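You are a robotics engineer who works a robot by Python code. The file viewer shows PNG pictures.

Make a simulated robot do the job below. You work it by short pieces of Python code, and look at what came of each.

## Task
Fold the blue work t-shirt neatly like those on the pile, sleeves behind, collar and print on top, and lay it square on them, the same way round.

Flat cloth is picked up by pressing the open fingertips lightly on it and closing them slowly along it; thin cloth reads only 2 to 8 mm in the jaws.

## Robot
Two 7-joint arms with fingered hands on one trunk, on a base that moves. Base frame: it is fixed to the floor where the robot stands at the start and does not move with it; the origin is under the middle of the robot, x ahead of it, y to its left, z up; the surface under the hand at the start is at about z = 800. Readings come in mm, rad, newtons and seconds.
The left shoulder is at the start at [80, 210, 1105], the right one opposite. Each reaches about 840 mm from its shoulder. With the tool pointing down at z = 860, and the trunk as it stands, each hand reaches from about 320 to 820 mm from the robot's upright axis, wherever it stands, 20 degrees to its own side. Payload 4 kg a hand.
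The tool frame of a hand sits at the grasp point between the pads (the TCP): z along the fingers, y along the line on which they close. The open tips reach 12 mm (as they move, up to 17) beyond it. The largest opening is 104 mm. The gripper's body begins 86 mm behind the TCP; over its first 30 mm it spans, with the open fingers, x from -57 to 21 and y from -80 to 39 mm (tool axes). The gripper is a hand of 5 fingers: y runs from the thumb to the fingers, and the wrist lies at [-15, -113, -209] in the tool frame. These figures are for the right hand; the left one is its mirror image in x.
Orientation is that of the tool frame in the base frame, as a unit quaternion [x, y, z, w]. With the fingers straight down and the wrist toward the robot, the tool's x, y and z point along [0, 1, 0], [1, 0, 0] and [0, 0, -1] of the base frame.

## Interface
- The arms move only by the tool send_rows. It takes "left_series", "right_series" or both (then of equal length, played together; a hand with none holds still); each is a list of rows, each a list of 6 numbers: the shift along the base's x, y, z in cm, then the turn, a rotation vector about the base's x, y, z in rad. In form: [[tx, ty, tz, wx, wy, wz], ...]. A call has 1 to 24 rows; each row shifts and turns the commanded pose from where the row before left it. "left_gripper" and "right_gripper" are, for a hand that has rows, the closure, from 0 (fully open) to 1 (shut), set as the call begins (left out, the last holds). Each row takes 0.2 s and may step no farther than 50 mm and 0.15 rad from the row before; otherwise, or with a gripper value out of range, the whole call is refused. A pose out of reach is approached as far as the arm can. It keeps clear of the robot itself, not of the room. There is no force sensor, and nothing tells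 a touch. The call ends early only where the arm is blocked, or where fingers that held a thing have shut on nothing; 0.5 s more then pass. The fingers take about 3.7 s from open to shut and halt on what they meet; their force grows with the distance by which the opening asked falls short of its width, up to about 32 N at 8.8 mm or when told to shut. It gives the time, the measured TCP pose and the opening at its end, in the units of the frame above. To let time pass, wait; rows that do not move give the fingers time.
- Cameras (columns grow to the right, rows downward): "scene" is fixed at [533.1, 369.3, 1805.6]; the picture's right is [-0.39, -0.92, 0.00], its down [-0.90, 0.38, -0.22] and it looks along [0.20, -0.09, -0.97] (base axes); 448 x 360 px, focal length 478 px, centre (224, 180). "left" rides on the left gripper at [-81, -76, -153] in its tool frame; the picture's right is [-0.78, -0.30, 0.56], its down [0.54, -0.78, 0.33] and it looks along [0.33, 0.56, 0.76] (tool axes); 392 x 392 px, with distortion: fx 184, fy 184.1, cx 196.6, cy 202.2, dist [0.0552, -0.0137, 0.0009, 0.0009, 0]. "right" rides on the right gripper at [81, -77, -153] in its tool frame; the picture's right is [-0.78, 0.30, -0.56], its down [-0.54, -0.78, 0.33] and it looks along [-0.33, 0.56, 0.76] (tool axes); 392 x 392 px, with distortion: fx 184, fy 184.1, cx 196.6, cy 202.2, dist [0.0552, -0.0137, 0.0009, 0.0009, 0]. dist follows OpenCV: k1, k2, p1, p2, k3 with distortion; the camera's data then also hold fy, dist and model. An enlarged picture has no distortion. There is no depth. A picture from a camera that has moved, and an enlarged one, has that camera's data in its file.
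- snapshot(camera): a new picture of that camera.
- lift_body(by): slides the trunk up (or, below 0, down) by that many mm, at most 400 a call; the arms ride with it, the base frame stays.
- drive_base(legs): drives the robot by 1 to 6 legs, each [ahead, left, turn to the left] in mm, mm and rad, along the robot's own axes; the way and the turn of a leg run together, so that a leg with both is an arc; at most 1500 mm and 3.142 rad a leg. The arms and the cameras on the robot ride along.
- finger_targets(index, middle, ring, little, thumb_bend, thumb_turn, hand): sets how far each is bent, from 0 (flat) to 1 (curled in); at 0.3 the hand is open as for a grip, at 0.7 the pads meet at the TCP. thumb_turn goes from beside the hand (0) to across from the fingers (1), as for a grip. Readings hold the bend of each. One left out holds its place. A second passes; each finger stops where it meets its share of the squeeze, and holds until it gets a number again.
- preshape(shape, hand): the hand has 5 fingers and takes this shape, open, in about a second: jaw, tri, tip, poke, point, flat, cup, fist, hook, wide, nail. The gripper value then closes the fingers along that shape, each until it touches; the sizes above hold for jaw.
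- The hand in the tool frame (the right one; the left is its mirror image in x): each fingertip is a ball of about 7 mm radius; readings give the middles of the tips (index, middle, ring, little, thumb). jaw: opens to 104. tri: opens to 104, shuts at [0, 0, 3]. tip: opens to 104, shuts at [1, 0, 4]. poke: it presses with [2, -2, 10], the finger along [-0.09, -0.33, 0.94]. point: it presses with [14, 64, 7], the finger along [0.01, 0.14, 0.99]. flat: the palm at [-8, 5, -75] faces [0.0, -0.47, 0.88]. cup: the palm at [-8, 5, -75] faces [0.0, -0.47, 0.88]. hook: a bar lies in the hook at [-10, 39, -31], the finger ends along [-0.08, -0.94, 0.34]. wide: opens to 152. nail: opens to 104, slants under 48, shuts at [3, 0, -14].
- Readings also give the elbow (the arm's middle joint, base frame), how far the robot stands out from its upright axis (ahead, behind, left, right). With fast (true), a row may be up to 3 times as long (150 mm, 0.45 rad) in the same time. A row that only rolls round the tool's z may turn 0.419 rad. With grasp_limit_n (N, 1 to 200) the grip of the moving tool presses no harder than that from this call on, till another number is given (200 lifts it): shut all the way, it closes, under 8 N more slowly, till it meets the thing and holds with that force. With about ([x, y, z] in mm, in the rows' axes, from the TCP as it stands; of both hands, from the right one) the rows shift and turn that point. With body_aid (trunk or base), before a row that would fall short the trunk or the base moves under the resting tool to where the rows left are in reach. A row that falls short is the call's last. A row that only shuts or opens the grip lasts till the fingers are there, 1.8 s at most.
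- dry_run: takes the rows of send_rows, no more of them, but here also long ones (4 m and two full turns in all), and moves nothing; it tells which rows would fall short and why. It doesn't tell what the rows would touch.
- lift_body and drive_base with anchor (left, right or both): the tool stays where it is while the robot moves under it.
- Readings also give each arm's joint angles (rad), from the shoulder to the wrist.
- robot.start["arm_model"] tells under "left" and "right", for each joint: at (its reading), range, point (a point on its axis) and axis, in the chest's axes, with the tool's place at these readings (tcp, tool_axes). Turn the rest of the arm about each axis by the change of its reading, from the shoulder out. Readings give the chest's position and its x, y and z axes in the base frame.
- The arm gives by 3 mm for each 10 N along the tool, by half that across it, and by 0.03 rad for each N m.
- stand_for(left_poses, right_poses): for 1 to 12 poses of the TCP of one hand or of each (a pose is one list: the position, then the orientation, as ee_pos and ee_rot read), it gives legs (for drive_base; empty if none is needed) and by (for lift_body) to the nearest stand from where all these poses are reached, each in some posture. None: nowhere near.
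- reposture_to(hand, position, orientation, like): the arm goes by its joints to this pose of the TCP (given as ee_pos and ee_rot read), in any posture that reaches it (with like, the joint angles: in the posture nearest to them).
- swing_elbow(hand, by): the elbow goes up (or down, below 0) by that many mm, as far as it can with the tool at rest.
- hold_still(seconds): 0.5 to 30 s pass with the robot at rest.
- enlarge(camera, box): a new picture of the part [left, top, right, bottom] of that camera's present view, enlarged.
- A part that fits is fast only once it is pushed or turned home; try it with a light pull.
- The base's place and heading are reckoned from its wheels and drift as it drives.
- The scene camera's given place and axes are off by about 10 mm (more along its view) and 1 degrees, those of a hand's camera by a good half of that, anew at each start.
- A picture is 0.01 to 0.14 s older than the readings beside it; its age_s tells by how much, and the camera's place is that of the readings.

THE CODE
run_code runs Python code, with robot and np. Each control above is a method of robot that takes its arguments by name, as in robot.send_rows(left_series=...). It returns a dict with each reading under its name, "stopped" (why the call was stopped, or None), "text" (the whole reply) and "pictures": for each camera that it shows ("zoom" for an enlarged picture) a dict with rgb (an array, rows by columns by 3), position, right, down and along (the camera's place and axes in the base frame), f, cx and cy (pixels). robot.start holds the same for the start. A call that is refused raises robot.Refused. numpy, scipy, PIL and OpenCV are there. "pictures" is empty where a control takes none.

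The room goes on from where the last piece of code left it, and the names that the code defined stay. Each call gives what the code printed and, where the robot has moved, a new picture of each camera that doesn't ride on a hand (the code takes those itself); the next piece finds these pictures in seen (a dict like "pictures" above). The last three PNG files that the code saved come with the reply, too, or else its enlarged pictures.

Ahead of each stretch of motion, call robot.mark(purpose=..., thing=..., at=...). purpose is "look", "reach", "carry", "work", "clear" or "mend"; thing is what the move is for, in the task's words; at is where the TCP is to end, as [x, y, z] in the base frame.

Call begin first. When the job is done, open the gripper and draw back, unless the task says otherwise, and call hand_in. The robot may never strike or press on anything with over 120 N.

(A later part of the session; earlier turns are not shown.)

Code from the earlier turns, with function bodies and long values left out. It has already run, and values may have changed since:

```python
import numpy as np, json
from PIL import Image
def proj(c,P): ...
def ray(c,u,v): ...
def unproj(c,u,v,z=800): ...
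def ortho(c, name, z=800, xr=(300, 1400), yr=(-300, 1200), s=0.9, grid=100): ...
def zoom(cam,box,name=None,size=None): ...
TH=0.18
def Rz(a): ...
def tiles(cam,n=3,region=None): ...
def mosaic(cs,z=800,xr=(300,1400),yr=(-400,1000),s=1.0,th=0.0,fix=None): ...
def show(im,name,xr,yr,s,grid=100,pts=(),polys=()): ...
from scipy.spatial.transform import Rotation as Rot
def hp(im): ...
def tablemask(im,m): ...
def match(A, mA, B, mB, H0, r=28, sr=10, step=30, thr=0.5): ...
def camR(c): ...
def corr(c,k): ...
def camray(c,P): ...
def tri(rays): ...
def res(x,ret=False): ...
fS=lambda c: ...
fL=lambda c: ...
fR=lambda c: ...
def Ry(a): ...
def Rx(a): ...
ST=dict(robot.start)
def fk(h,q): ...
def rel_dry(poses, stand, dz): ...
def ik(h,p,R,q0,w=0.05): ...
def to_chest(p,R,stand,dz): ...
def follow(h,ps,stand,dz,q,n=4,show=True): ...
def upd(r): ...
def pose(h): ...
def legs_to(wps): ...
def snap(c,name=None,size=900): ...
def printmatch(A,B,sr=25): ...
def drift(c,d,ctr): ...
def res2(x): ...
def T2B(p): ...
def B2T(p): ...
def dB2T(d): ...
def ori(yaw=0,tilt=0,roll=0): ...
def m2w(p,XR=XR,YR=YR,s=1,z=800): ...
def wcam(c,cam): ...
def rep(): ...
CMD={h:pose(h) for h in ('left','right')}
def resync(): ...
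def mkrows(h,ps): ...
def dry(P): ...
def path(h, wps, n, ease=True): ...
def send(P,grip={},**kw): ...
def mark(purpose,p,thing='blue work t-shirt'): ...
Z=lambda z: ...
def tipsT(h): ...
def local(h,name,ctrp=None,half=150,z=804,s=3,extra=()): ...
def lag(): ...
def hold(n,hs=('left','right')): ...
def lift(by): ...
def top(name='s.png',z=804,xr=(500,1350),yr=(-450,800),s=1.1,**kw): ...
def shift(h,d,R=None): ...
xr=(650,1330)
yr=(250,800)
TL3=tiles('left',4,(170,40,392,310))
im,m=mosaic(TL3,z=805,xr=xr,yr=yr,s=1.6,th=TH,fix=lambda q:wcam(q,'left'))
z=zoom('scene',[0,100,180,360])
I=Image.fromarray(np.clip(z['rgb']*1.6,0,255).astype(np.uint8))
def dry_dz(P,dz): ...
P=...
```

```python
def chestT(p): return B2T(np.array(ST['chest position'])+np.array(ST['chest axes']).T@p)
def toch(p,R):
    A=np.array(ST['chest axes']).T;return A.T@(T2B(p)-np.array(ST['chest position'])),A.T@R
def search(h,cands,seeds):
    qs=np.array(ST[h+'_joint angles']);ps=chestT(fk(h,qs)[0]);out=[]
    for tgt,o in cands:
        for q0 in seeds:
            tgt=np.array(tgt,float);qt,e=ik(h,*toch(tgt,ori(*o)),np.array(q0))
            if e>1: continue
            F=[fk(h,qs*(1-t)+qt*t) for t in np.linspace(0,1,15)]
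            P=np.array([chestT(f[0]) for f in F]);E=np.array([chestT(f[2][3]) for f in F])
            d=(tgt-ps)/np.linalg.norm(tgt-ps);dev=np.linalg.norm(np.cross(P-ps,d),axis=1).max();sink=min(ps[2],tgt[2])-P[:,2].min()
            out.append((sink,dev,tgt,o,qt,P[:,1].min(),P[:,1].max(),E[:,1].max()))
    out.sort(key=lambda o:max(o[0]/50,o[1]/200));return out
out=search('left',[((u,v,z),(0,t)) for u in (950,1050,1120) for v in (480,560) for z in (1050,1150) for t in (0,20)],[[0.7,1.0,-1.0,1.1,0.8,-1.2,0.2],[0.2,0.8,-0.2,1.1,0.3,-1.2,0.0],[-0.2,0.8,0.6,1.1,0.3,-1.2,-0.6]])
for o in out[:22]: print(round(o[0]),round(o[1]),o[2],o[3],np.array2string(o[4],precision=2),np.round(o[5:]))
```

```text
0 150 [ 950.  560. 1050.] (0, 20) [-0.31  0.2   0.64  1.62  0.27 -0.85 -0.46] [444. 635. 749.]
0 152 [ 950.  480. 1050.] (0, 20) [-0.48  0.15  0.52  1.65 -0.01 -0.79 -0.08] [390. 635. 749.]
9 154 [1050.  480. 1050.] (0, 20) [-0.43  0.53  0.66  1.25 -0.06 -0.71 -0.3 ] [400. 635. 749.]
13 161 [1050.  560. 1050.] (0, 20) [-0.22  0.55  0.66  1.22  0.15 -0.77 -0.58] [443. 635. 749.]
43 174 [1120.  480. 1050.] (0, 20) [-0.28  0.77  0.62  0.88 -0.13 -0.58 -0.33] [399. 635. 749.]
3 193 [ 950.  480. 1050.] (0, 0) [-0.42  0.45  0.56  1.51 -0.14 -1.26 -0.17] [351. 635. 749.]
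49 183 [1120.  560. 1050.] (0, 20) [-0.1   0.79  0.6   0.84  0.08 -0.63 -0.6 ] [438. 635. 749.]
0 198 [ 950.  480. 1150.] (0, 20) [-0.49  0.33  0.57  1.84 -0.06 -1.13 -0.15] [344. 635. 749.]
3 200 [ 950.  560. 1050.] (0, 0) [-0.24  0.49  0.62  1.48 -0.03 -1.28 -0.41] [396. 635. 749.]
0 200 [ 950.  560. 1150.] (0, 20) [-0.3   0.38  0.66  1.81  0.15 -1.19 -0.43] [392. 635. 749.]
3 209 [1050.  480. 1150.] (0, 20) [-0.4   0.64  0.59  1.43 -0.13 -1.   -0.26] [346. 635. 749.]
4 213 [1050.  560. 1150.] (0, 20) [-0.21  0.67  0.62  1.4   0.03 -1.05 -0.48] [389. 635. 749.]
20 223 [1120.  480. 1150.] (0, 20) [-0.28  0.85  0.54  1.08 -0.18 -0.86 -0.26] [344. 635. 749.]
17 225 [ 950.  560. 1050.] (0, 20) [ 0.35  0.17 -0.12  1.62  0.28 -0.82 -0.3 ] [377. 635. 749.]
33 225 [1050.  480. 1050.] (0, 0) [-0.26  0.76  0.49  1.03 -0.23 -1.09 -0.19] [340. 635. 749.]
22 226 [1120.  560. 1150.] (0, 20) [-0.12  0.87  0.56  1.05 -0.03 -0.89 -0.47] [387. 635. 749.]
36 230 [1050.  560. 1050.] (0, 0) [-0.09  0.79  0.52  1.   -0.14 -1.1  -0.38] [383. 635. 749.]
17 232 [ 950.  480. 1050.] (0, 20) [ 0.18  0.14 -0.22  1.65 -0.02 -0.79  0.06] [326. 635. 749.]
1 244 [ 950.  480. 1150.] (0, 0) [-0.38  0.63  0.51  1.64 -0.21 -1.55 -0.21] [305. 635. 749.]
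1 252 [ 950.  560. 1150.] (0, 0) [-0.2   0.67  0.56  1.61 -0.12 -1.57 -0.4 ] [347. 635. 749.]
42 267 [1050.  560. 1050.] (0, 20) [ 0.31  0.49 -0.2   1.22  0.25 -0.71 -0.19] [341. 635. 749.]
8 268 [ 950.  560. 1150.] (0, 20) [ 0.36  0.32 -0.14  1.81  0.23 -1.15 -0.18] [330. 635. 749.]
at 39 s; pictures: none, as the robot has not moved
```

```python
def repost(h,p,R,q0):
    qt,e=ik(h,*toch(p,R),np.array(q0))
    try:
        upd(robot.reposture_to(hand=h,position=[float(a) for a in T2B(p)],orientation=[float(a) for a in Rot.from_matrix(R).as_quat()],like=[float(a) for a in qt]))
        CMD[h]=(T2B(p),R);return True
    except robot.Refused as ex: print('refused',ex);return False
mark('reach',[1160,472,812],'far sleeve of the t-shirt')
ok=repost('left',np.array([1030,490,1070.]),ori(0,20),[-0.4,0.5,0.62,1.3,0,-0.8,-0.3]) or repost('left',np.array([950,500,1050.]),ori(0,20),[-0.4,0.2,0.6,1.6,0,-0.8,-0.2])
rep()
if ok:
    P={'left':path('left',[([1115,475,1150],ori(0,4))],12),'right':path('right',[([880,25,1060],ori(0,10)),([1020,22,1150],ori(0,2))],12)}
    d=dry(P);print(d)
    if d.startswith('every'):
        send(P,grip={'left':0.55,'right':0.55});rep()
        lift(-270);rep();lag()
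        local('left','l.png',ctrp=[1130,500]);local('right','r.png')
```

```text
t 42.2 stopped None base [386.5 288.5] 0.1 chest z 1424.3
  left [1030.3  490.5 1070. ] z-ax [ 0.34  0.   -0.94] w 73.1 elbow [ 568.  443. 1148.] q [-0.4   0.46  0.59  1.4  -0.03 -0.81 -0.27]
  right [732.5  28.5 922.6] z-ax [ 0.24  0.   -0.97] w 72.5 elbow [ 390.  240. 1181.] q [ 1.17 -0.56 -0.27  1.77  0.81 -0.83 -1.42]
every row is in reach
t 45.6 stopped None base [386.5 288.5] 0.1 chest z 1424.3
  left [1116.2  474.4 1149.4] z-ax [ 0.07 -0.   -1.  ] w 46.5 elbow [ 704.  434. 1257.] q [-0.23  1.04  0.5   0.88 -0.32 -1.13 -0.18]
  right [1019.1   19.8 1150.1] z-ax [ 0.03  0.   -1.  ] w 46.8 elbow [ 633.  -78. 1233.] q [ 0.68  0.92 -0.88  1.36  0.55 -1.28  0.25]
t 49.5 stopped None base [386.5 288.5] 0.1 chest z 1154.3
  left [1115.4  475.1  880.4] z-ax [ 0.07 -0.   -1.  ] w 46.5 elbow [704. 433. 988.] q [-0.23  1.04  0.51  0.88 -0.33 -1.12 -0.19]
  right [1018.3   20.2  881.5] z-ax [ 0.04 -0.   -1.  ] w 46.8 elbow [633. -78. 964.] q [ 0.68  0.93 -0.88  1.36  0.55 -1.28  0.26]
left: z 880.4 d [0.4 0.1 0.4] rot [-0. -1. -1.] w 46.5 tipz [878.9 880.1 882.4 895.9 875.2]
right: z 881.5 d [-1.7 -1.8  1.5] rot [-0. -2.  1.] w 46.8 tipz [878.1 878.4 882.7 896.  878.3]
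at 49 s; pictures: scene, l.png, r.png
```

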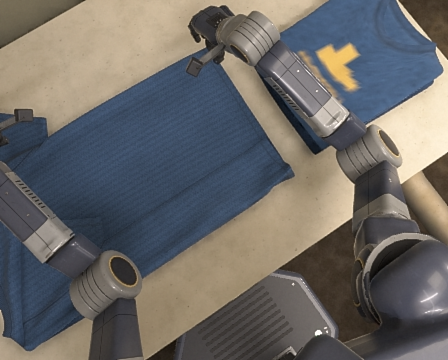

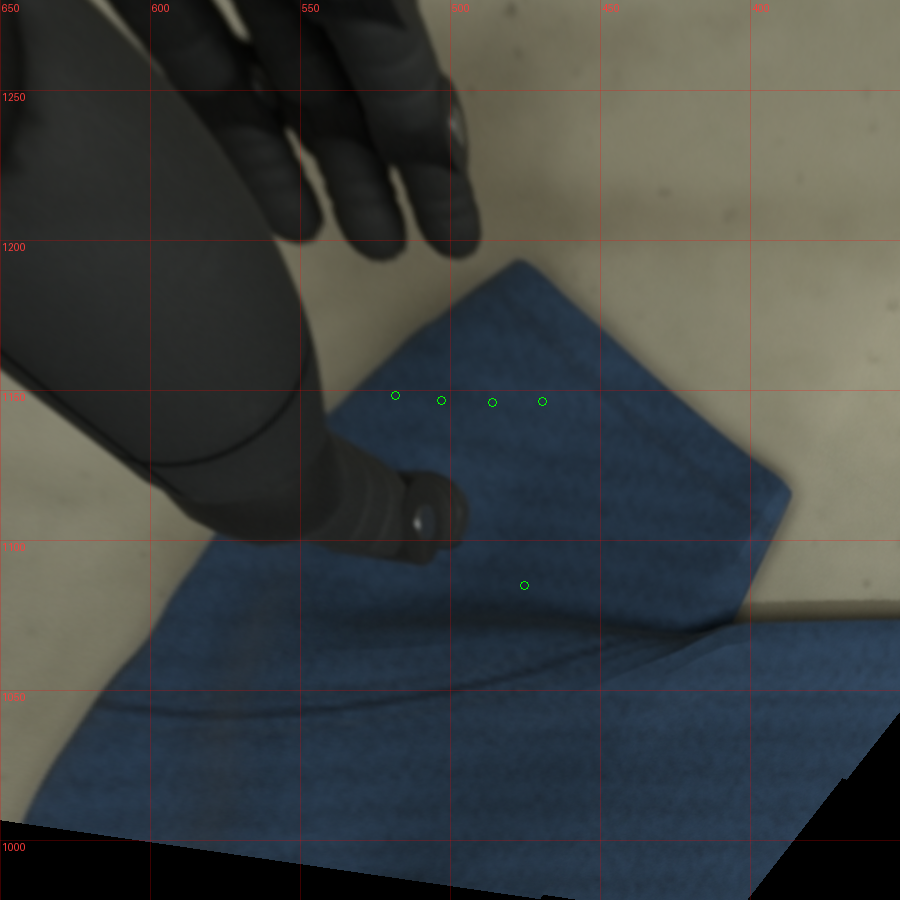

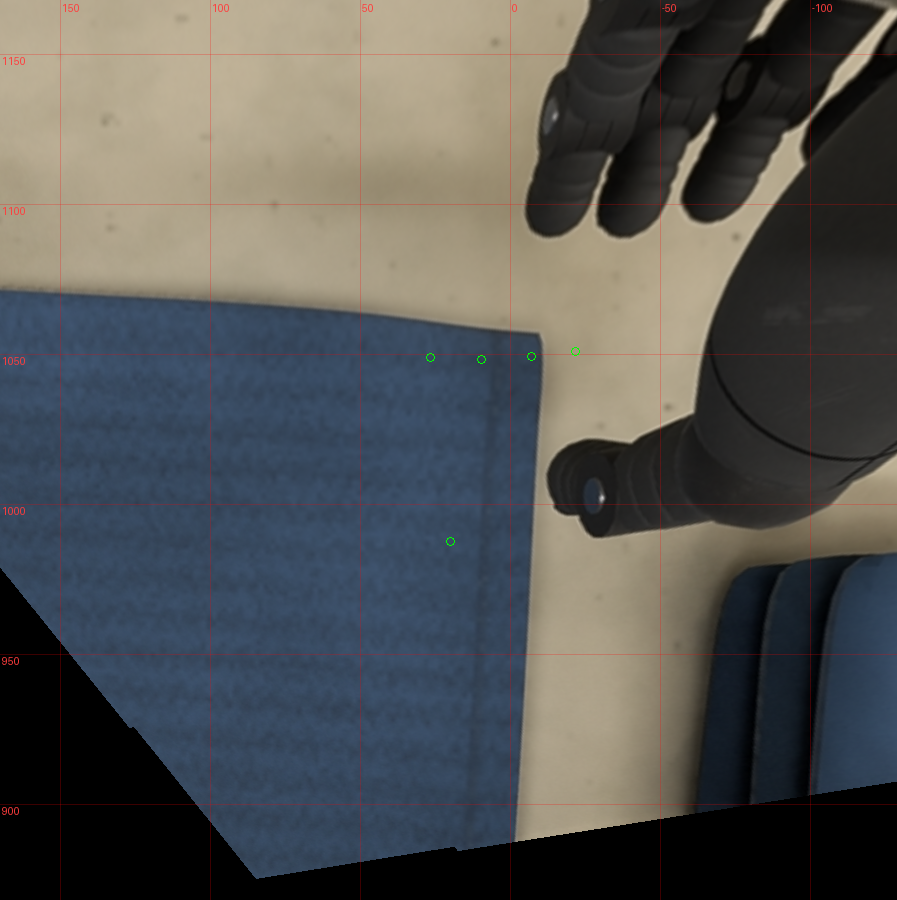

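```python
GL=np.array([1162,477,0.]);GR=np.array([1038,19,0.])
P={'left':path('left',[(GL+Z(835),ori(0,3)),(GL+Z(814),ori(0,3))],6)+[(GL+Z(812),ori(0,3))],'right':path('right',[(GR+Z(835),ori(0,2)),(GR+Z(814),ori(0,2))],6)+[(GR+Z(812),ori(0,2))]}
d=dry(P);print(d)
if d.startswith('every'):
    send(P,grip={'left':0.7,'right':0.7});rep();lag()
    print(tipsT('left'),tipsT('right'))
    zoom('left',[150,140,290,330],'l.png',800);zoom('right',[110,150,270,340],'r.png',800)
```

```text
every row is in reach
t 51.4 stopped None base [386.4 288.5] 0.1 chest z 1154.4
  left [1162.9  477.3  815.4] z-ax [ 0.06 -0.   -1.  ] w 32.5 elbow [ 737.  469. 1032.] q [-0.08  1.21  0.47  0.28 -0.39 -0.77 -0.07]
  right [1036.2   17.3  814.4] z-ax [ 0.04 -0.   -1.  ] w 30.8 elbow [629. -62. 948.] q [ 0.64  0.85 -0.89  1.18  0.51 -1.09  0.2 ]
left: z 815.4 d [0.9 0.3 3.4] rot [-0. -3. -2.] w 32.5 tipz [812.9 812.8 815.7 829.3 810.4]
right: z 814.4 d [-1.8 -1.7  2.4] rot [-0. -2.  1.] w 30.8 tipz [811.4 812.  815.4 828.5 810. ]
[[1185.3  470.9  812.9]
 [1186.   488.7  812.8]
 [1185.5  504.1  815.7]
 [1186.9  519.8  829.3]
 [1138.5  477.6  810.4]] [[1058.8   24.1  811.4]
 [1059.3    5.4  812. ]
 [1060.   -10.4  815.4]
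 [1060.1  -25.4  828.5]
 [1013.7   17.1  810. ]]
at 51 s; pictures: scene, l.png, r.png
```

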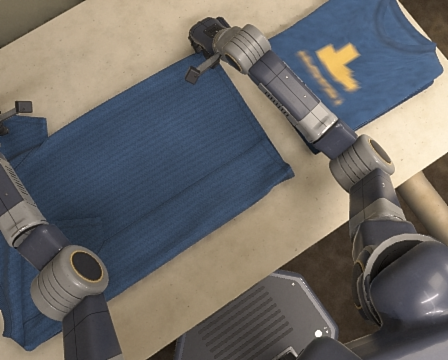

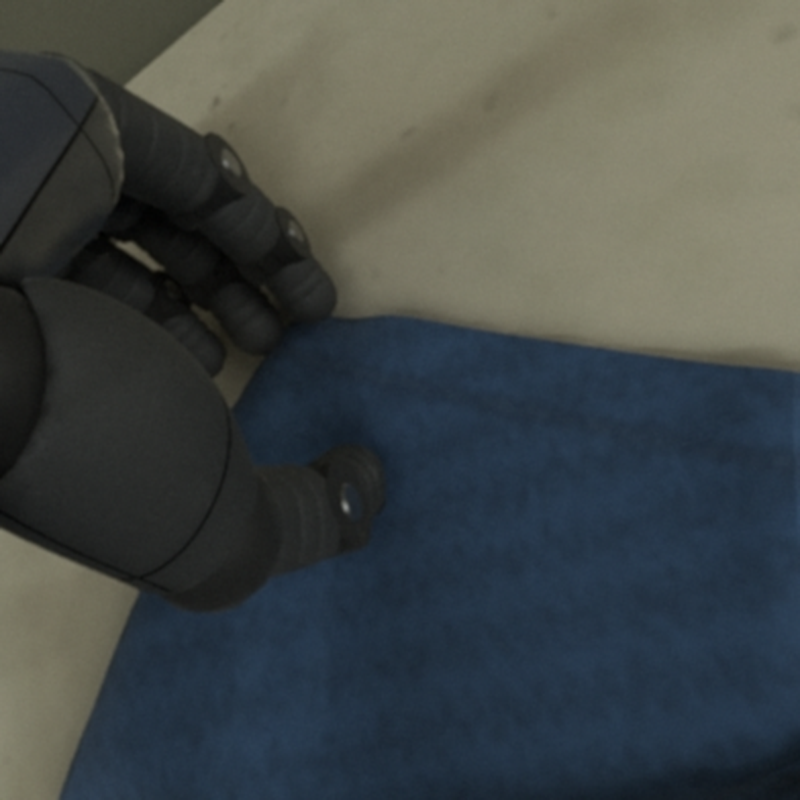

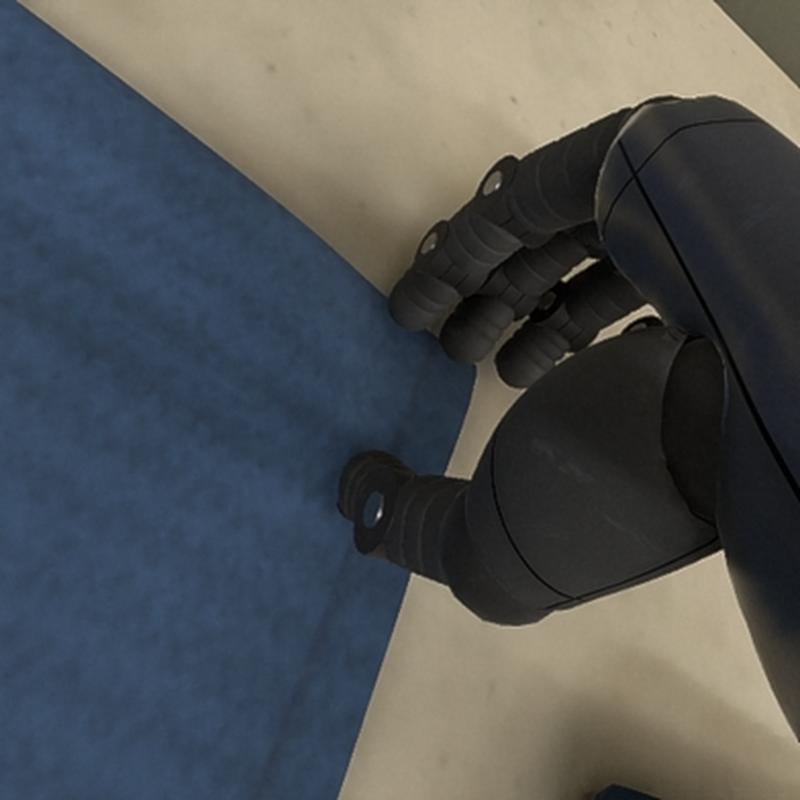

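```python
P={'left':[(GL+[-d,0,812],ori(0,t)) for d,t in ((2,1),(6,-1),(9,-1),(10,-1),(10,-1),(10,-1),(10,-1))],'right':[(GR+[-d,0,812],ori(0,t)) for d,t in ((2,0),(6,-1),(9,-1),(10,-1),(10,-1),(10,-1),(10,-1))]}
print(dry(P))
send(P,grip={'left':1,'right':1});lag();print(ST['left_fingertips'],ST['right_fingertips'])
zoom('left',[150,140,290,330],'l.png',800);zoom('right',[110,150,270,340],'r.png',800);
```

```text
every row is in reach
left: z 814.8 d [1.5 0.1 2.8] rot [ 6. -2.  1.] w 0.0 tipz [810.7 810.4 813.9 827.6 811.4]
right: z 814.3 d [-1.3 -1.1  2.3] rot [-2. -6.  3.] w 0.0 tipz [810.6 809.7 813.4 826.8 810.4]
[[-5.8, 3.1, 4.0], [11.4, 4.0, 4.4], [27.9, -0.2, 1.1], [43.3, 2.7, -12.6], [1.1, -10.5, 3.6]] [[4.9, 3.7, 3.6], [-11.8, 3.1, 4.6], [-27.6, 0.4, 0.9], [-42.6, 2.1, -12.4], [-0.2, -12.4, 4.0]]
at 54 s; pictures: scene, l.png, r.png
```

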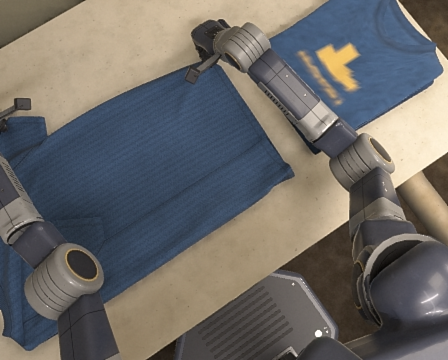

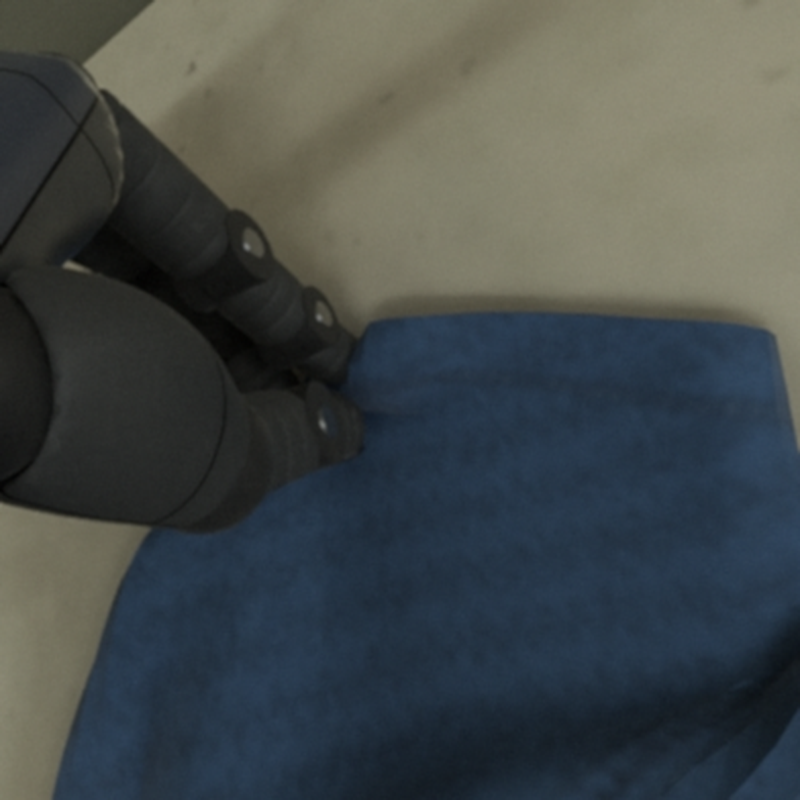

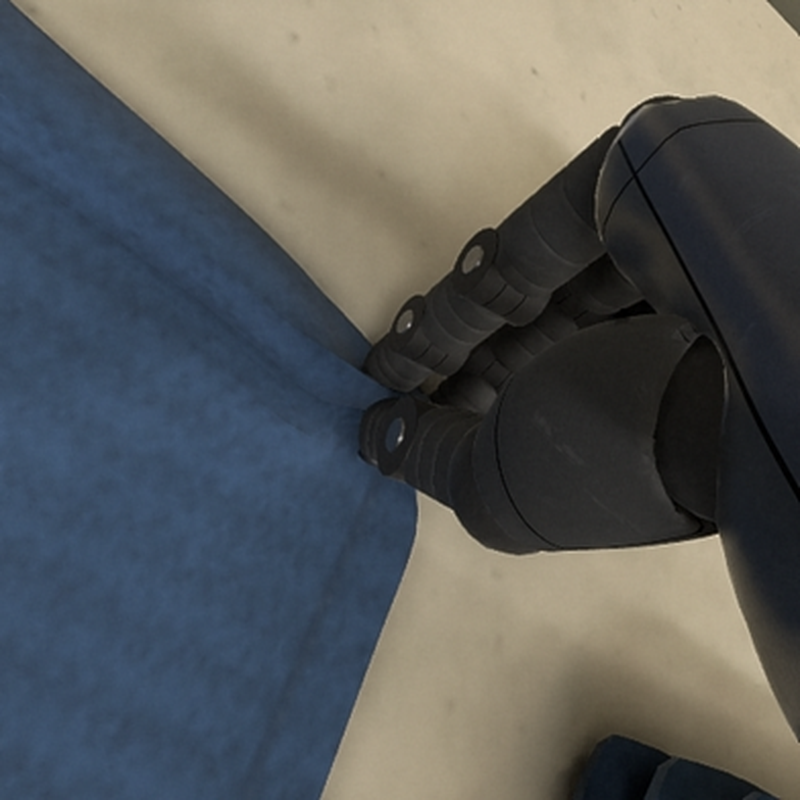

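```python
def arcL(a): # a in degrees
    c,s=np.cos(np.radians(a)),np.sin(np.radians(a));return (np.array([976+176*c,477+33*min(1,a/70),814+155*s]),ori(0,40*a/175))
def arcR(a):
    c,s=np.cos(np.radians(a)),np.sin(np.radians(a));return (np.array([972+56*c,19-3*min(1,a/70),814+52*s+8*min(1,a/90)]),ori(0,44*a/175))
A1=[3,9,18,29,41,53,65,76,85,90]
P={'left':[arcL(a) for a in A1],'right':[arcR(a) for a in A1]}
A2=[100,115,130,145,160,170]
d=dry({'left':P['left']+[arcL(a) for a in A2],'right':P['right']+[arcR(a) for a in A2]});print(d)
mark('work',arcL(170)[0],'far side and sleeve of the t-shirt')
if d.startswith('every'):
    send(P);rep();lag()
    snap('left','l.png');snap('right','r.png');top();
```

```text
every row is in reach
t 56.6 stopped None base [386.5 288.5] 0.1 chest z 1153.3
  left [975.7 510.3 968.1] z-ax [ 0.35 -0.   -0.94] w 0.0 elbow [615. 428. 904.] q [-0.37  0.65  0.58  1.84 -0.09 -1.4  -0.33]
  right [970.   14.6 874.5] z-ax [ 0.39  0.   -0.92] w 0.0 elbow [520. -37. 882.] q [ 0.99  0.48 -0.96  1.75  0.32 -0.97  0.12]
left: z 968.1 d [-0.3  0.3 -0.9] rot [-1. -0.  0.] w 0.0 tipz [964.6 964.2 967.6 979.2 963.1]
right: z 874.5 d [-2.  -1.4  0.5] rot [ 0. -1. -0.] w 0.0 tipz [871.9 870.4 873.8 886.7 868.7]
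at 57 s; pictures: scene, l.png, r.png, s.png
```

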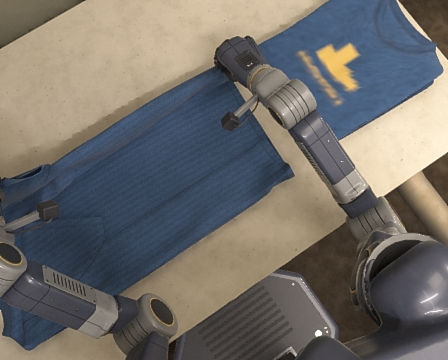

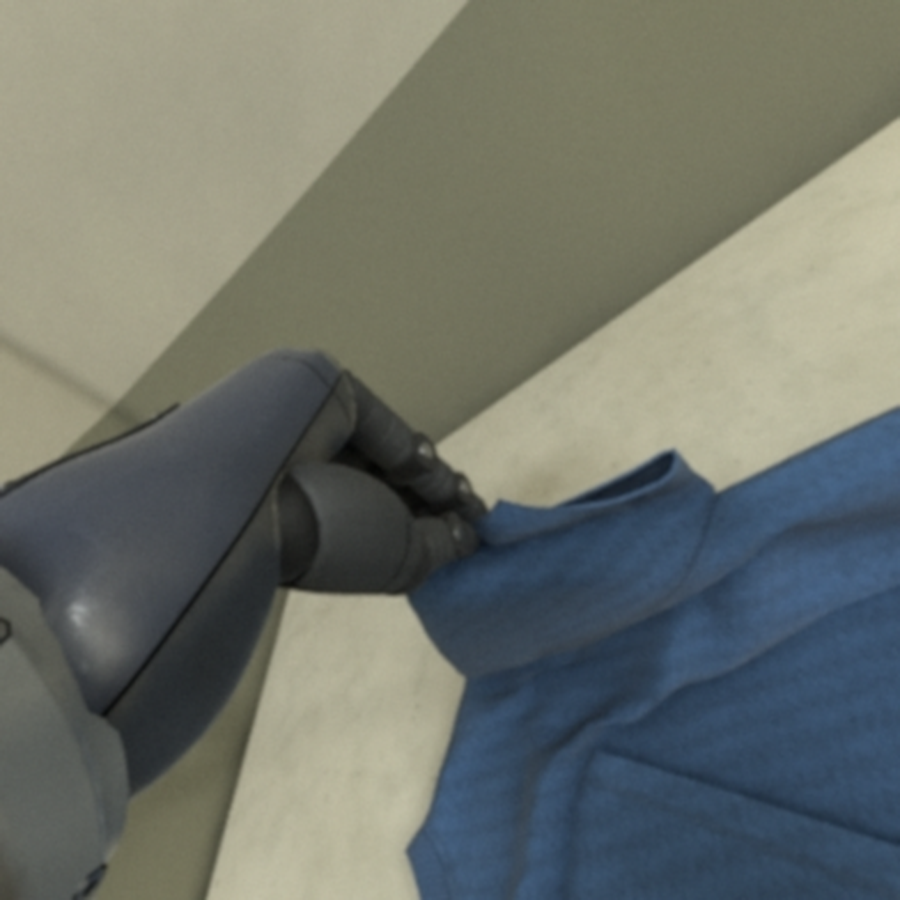

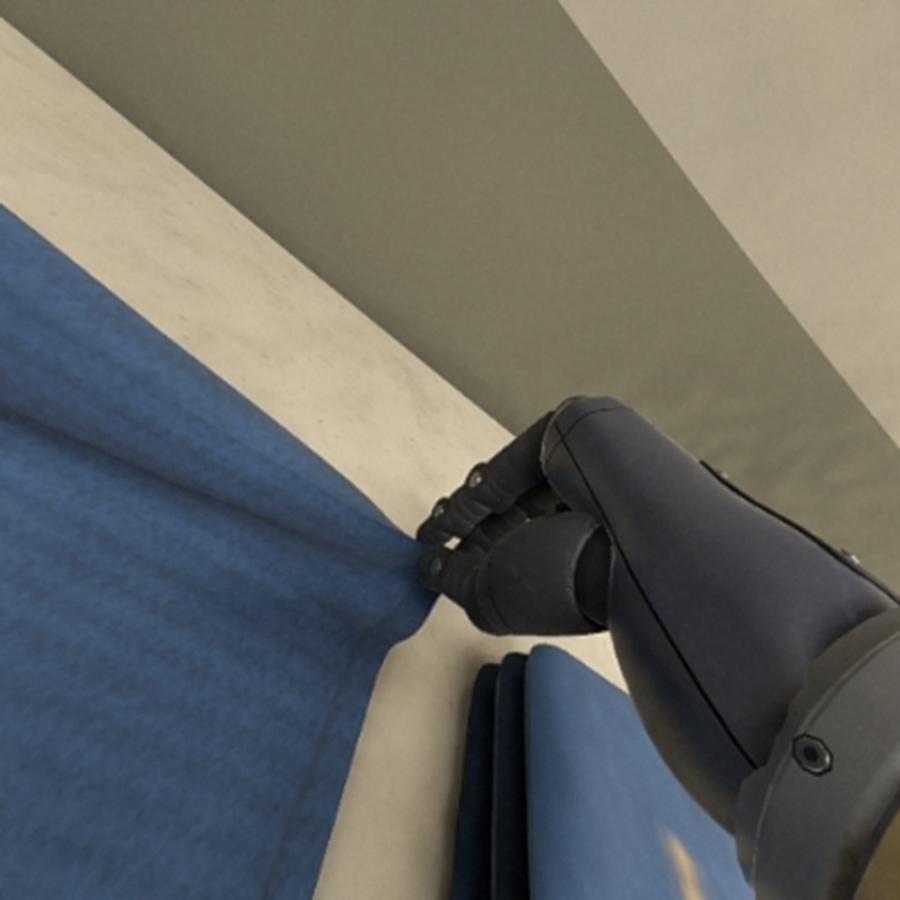

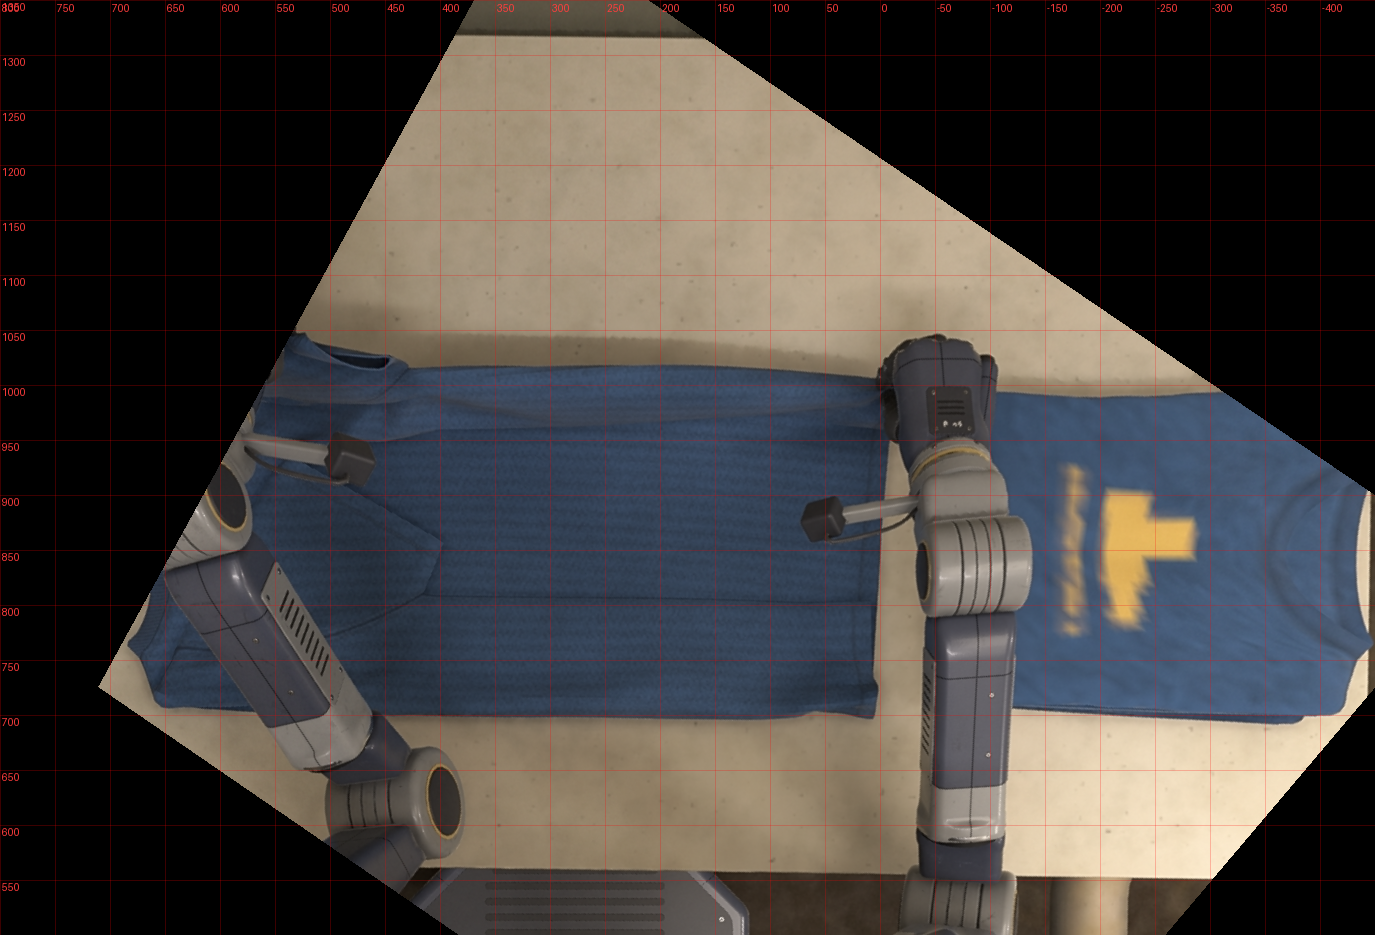

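```python
upd(robot.lift_body(by=120,anchor='both'));rep();lag()
A2=[97,108,121,134,146,157,165,170]
P={'left':[arcL(a) for a in A2],'right':[arcR(a) for a in A2]}
d=dry(P);print(d)
if d.startswith('every'):
    send(P);rep();lag()
    snap('left','l.png');snap('right','r.png');top();
```

```text
t 59.4 stopped None base [386.5 288.5] 0.1 chest z 1273.9
  left [976.4 510.  967.7] z-ax [ 0.35 -0.   -0.94] w 0.0 elbow [538. 448. 987.] q [-0.46  0.36  0.67  1.71  0.04 -1.01 -0.3 ]
  right [970.3  14.5 873.4] z-ax [ 0.38 -0.   -0.92] w 0.0 elbow [484.   1. 985.] q [ 1.08  0.3  -1.07  1.49  0.29 -0.59 -0.04]
left: z 967.7 d [ 0.4  0.  -1.3] rot [-1.  2.  0.] w 0.0 tipz [964.2 963.8 967.2 978.8 962.7]
right: z 873.4 d [-1.7 -1.5 -0.6] rot [-1.  1. -1.] w 0.0 tipz [870.8 869.3 872.8 885.6 867.6]
every row is in reach
t 62.0 stopped None base [386.5 288.5] 0.1 chest z 1273.9
  left [801.7 510.5 840.3] z-ax [ 0.62 -0.   -0.78] w 0.0 elbow [ 295.  515. 1025.] q [-0.11 -0.53  0.14  1.72 -0.23  0.13  0.3 ]
  right [915.5  14.2 831.5] z-ax [ 0.68 -0.   -0.74] w 0.0 elbow [442. 152. 983.] q [ 1.49 -0.21 -0.91  1.38  1.57 -0.54 -1.89]
left: z 840.3 d [-1.   0.5 -0.6] rot [-2.  6.  0.] w 0.0 tipz [838.7 838.5 839.6 849.7 834.5]
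right: z 831.5 d [-1.3 -1.8  0.5] rot [-3.  3. -1.] w 0.0 tipz [832.1 828.5 831.2 841.8 825.1]
at 62 s; pictures: scene, l.png, r.png, s.png
```

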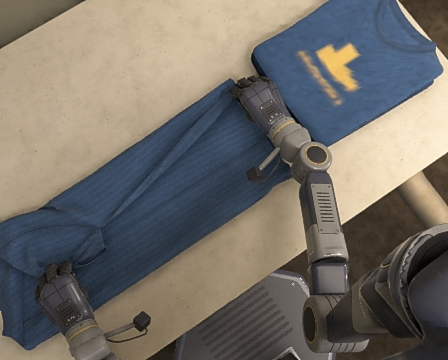

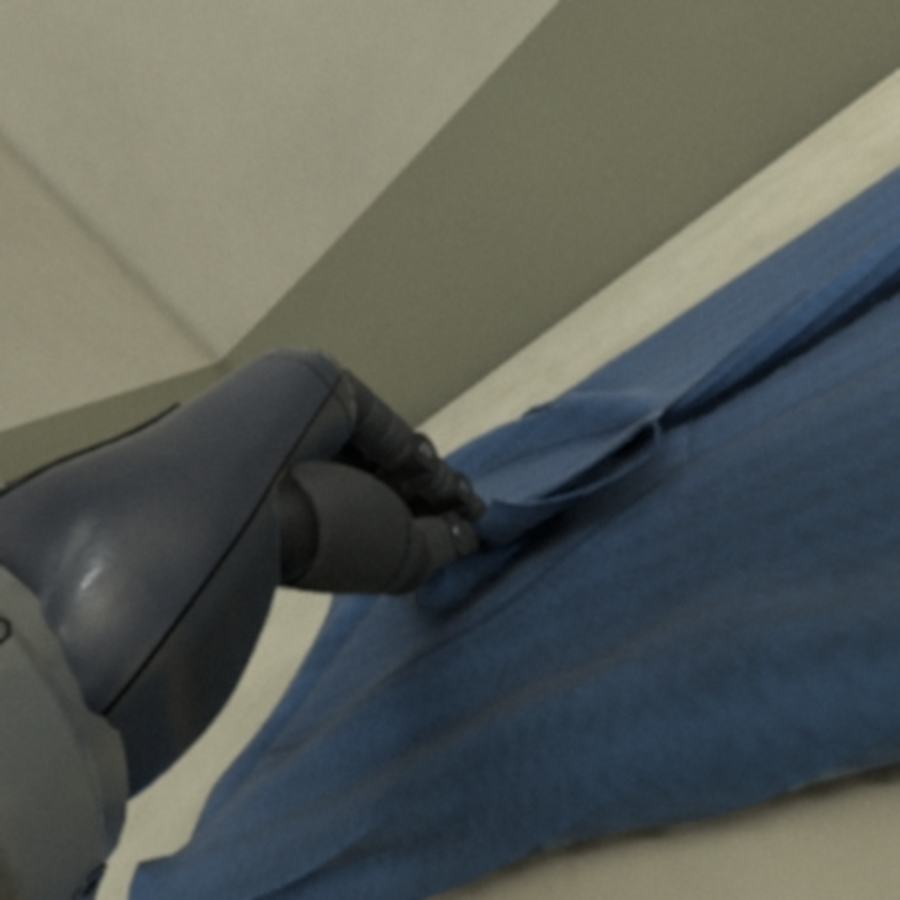

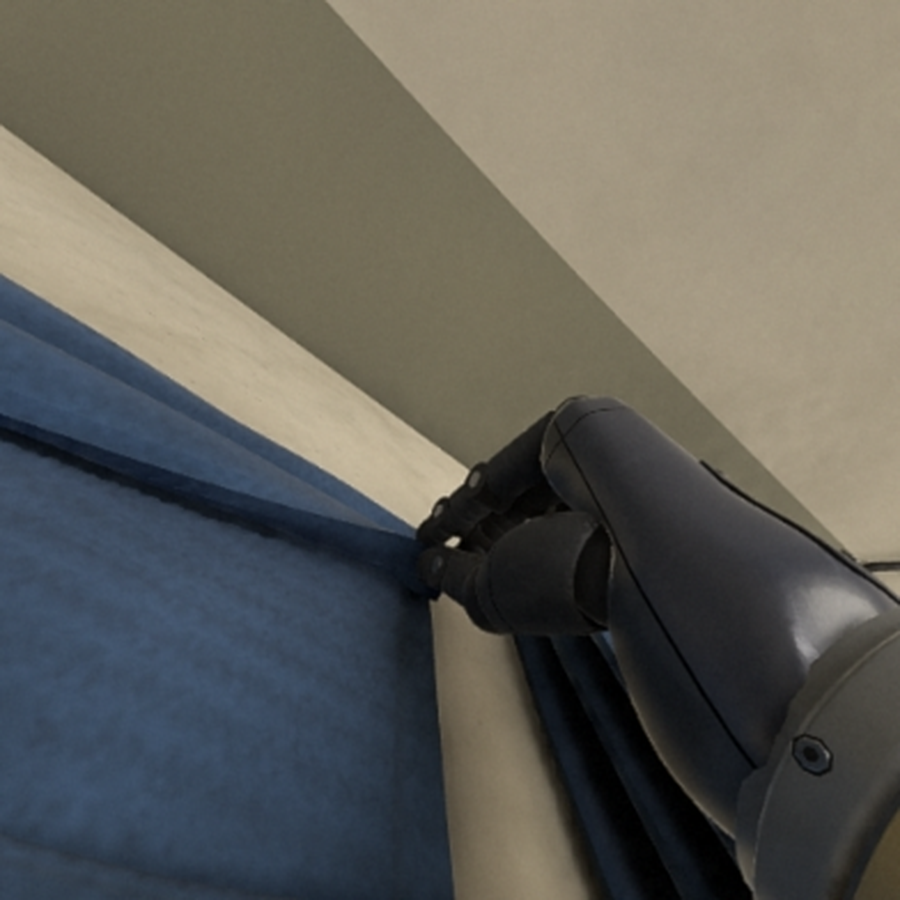

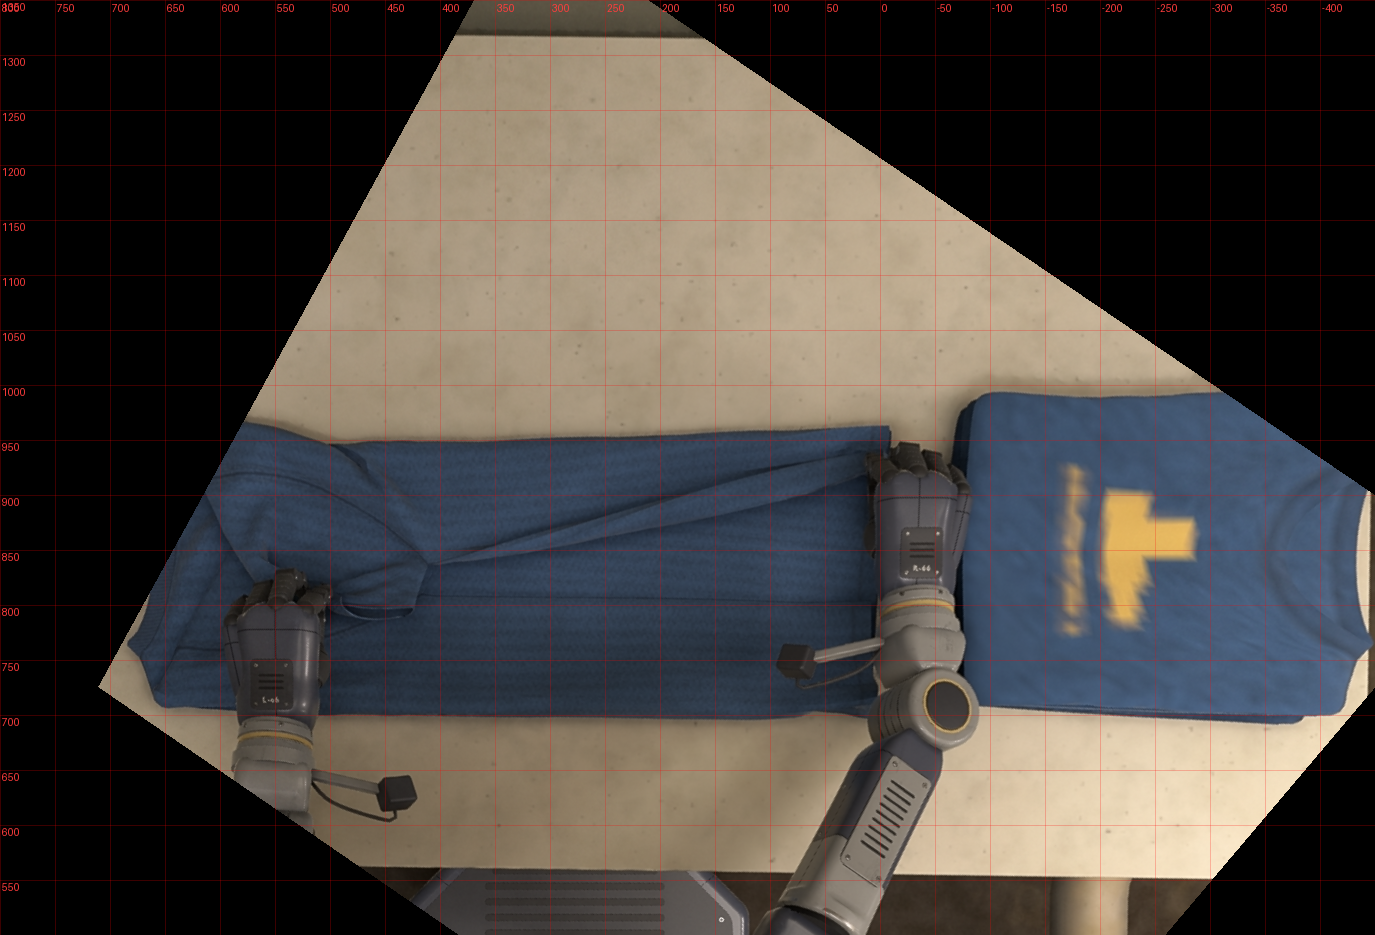

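```python
mark('clear',[800,510,930],'far side and sleeve of the t-shirt')
ds=((5,0,0),(9,0,3),(9,0,8),(6,0,13),(0,0,19),(-6,0,28),(-10,0,42),(-10,0,62),(-5,0,85),(0,0,100))
P={'left':[shift('left',np.array(d)+[3,0,-2],ori(0,39-1.2*i)) for i,d in enumerate(ds)],'right':[shift('right',d,ori(0,43-1.5*i)) for i,d in enumerate(ds)]}
print(dry(P))
send(P,grip={'left':0.45,'right':0.45});rep()
snap('left','l.png');snap('right','r.png');top();
```

```text
every row is in reach
t 64.6 stopped None base [386.5 288.5] 0.1 chest z 1273.9
  left [805.  511.4 938.7] z-ax [ 0.47 -0.   -0.88] w 56.6 elbow [ 311.  570. 1024.] q [-0.48 -0.53  0.42  2.15 -0.03 -0.54  0.26]
  right [915.2  14.  931.7] z-ax [ 0.5  -0.   -0.87] w 58.5 elbow [443. 105. 975.] q [ 1.52 -0.06 -1.16  1.81  0.47 -0.72 -0.57]
at 65 s; pictures: scene, l.png, r.png, s.png
```

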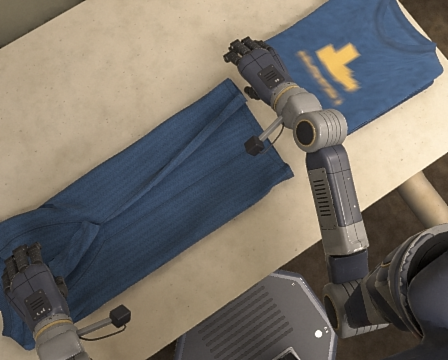

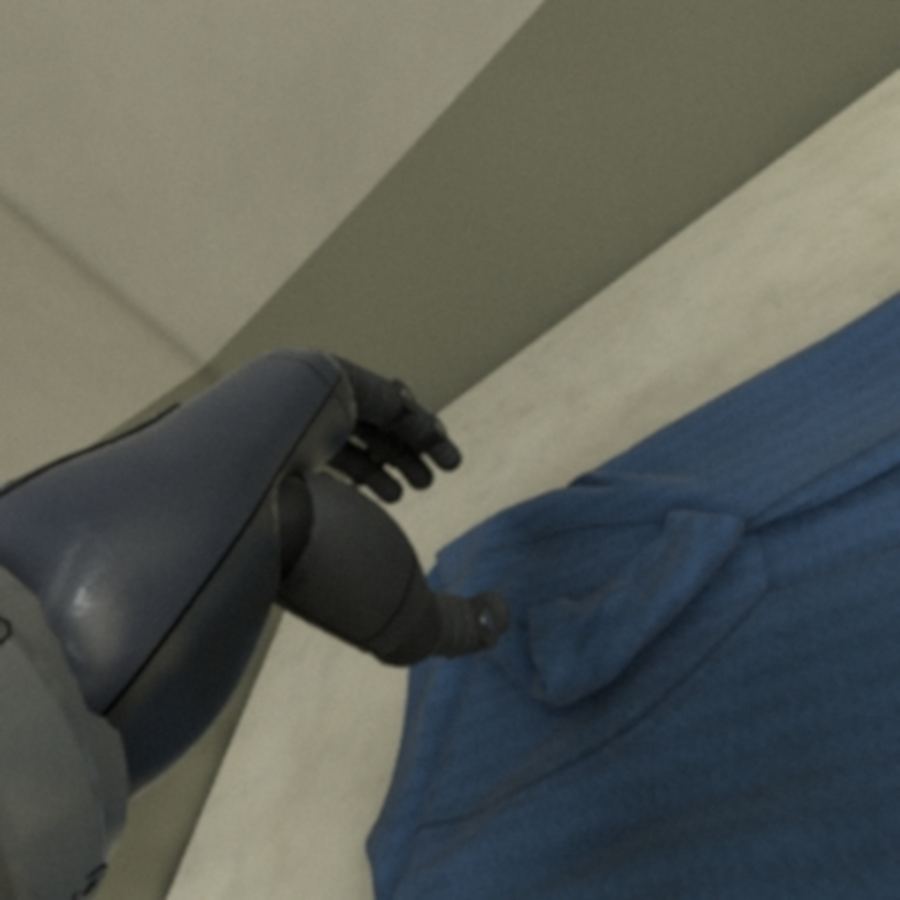

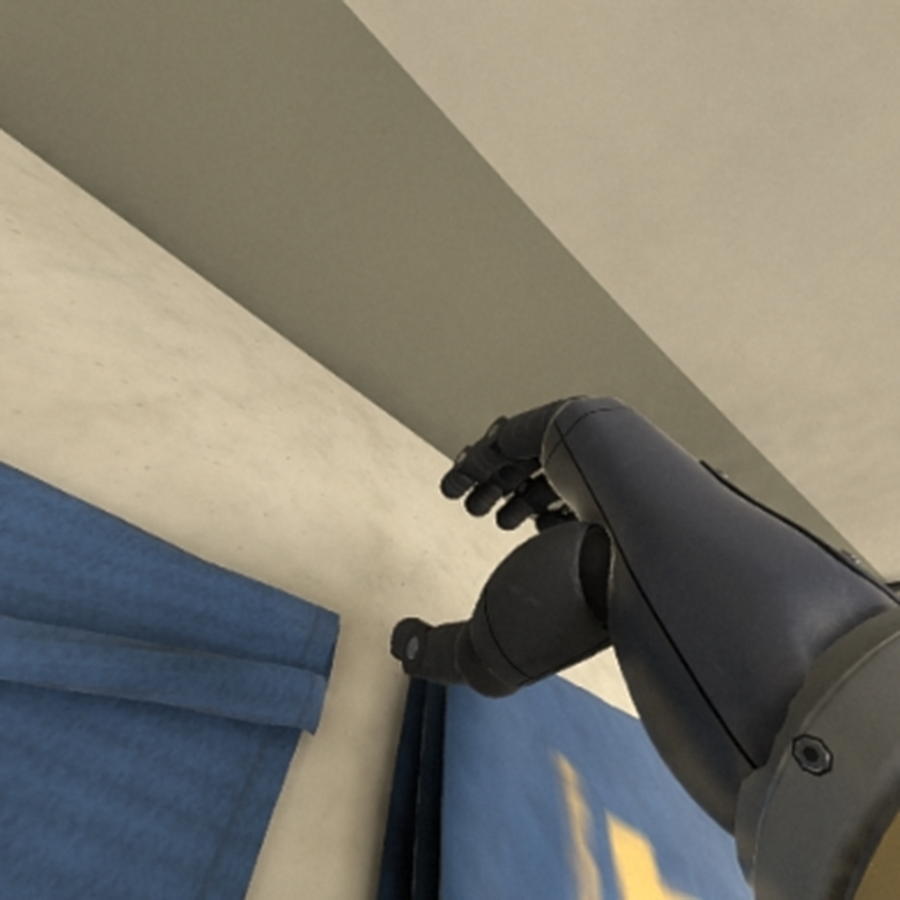

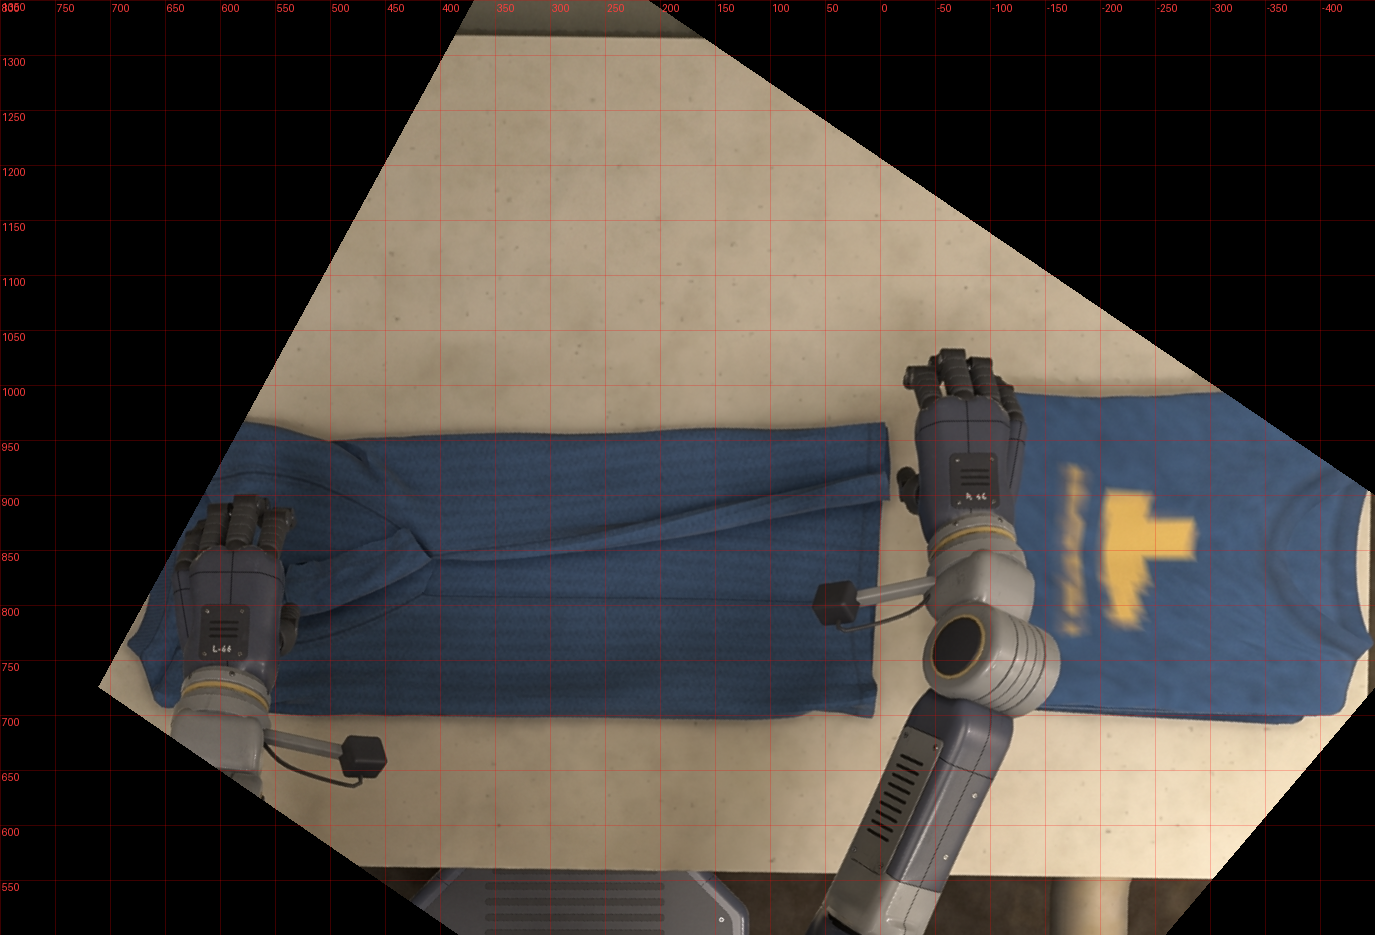

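```python
HL=np.array([938,23,0.]);HR=np.array([725,32,0.])
def beta1(yl,yr,yl2,yr2,dz=0):
    L=[([880,330,960],ori(yl/2,15)),(HL+Z(880),ori(yl)),(HL+Z(812),ori(yl)),([935,180,960],ori(yl)),([930,335,1080],ori((yl+yl2)/2)),([930,480,970],ori(yl2)),([930,622,840],ori(yl2))]
    R=[([800,20,930],ori(yr/2,12)),(HR+Z(880),ori(yr)),(HR+Z(812),ori(yr)),([722,185,960],ori(yr)),([717,335,1080],ori((yr+yr2)/2)),([717,480,970],ori(yr2)),([717,622,840],ori(yr2))]
    return {'left':L,'right':R}
for dz in (0,-60):
  for y in ((-45,45,-45,45),(-45,25,-45,45),(-60,45,-60,60),(-45,10,-30,40)):
    print(dz,y,dry_dz(beta1(*y),dz)[:420])
```

```text
0 (-45, 45, -45, 45) left hand would fall short: row 3 (row 3: joint 4 at its end (1 is at the shoulder); short by 30.0 mm and 0.0 rad; another posture of the arm reaches the last pose; with body_aid the robot looks for a place from which the rows are in reach)
0 (-45, 25, -45, 45) left hand would fall short: row 3 (row 3: joint 4 at its end (1 is at the shoulder); short by 30.0 mm and 0.0 rad; another posture of the arm reaches the last pose; with body_aid the robot looks for a place from which the rows are in reach)
0 (-60, 45, -60, 60) left hand would fall short: row 3 (row 3: joint 4 at its end (1 is at the shoulder); short by 54.0 mm and 0.0 rad; another posture of the arm reaches the last pose; with body_aid the robot looks for a place from which the rows are in reach)
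0 (-45, 10, -30, 40) left hand would fall short: row 3 (row 3: joint 4 at its end (1 is at the shoulder); short by 30.0 mm and 0.0 rad; another posture of the arm reaches the last pose; with body_aid the robot looks for a place from which the rows are in reach)
-60 (-45, 45, -45, 45) every row is in reach
-60 (-45, 25, -45, 45) every row is in reach
-60 (-60, 45, -60, 60) every row is in reach
-60 (-45, 10, -30, 40) every row is in reach
at 65 s; pictures: scene
```

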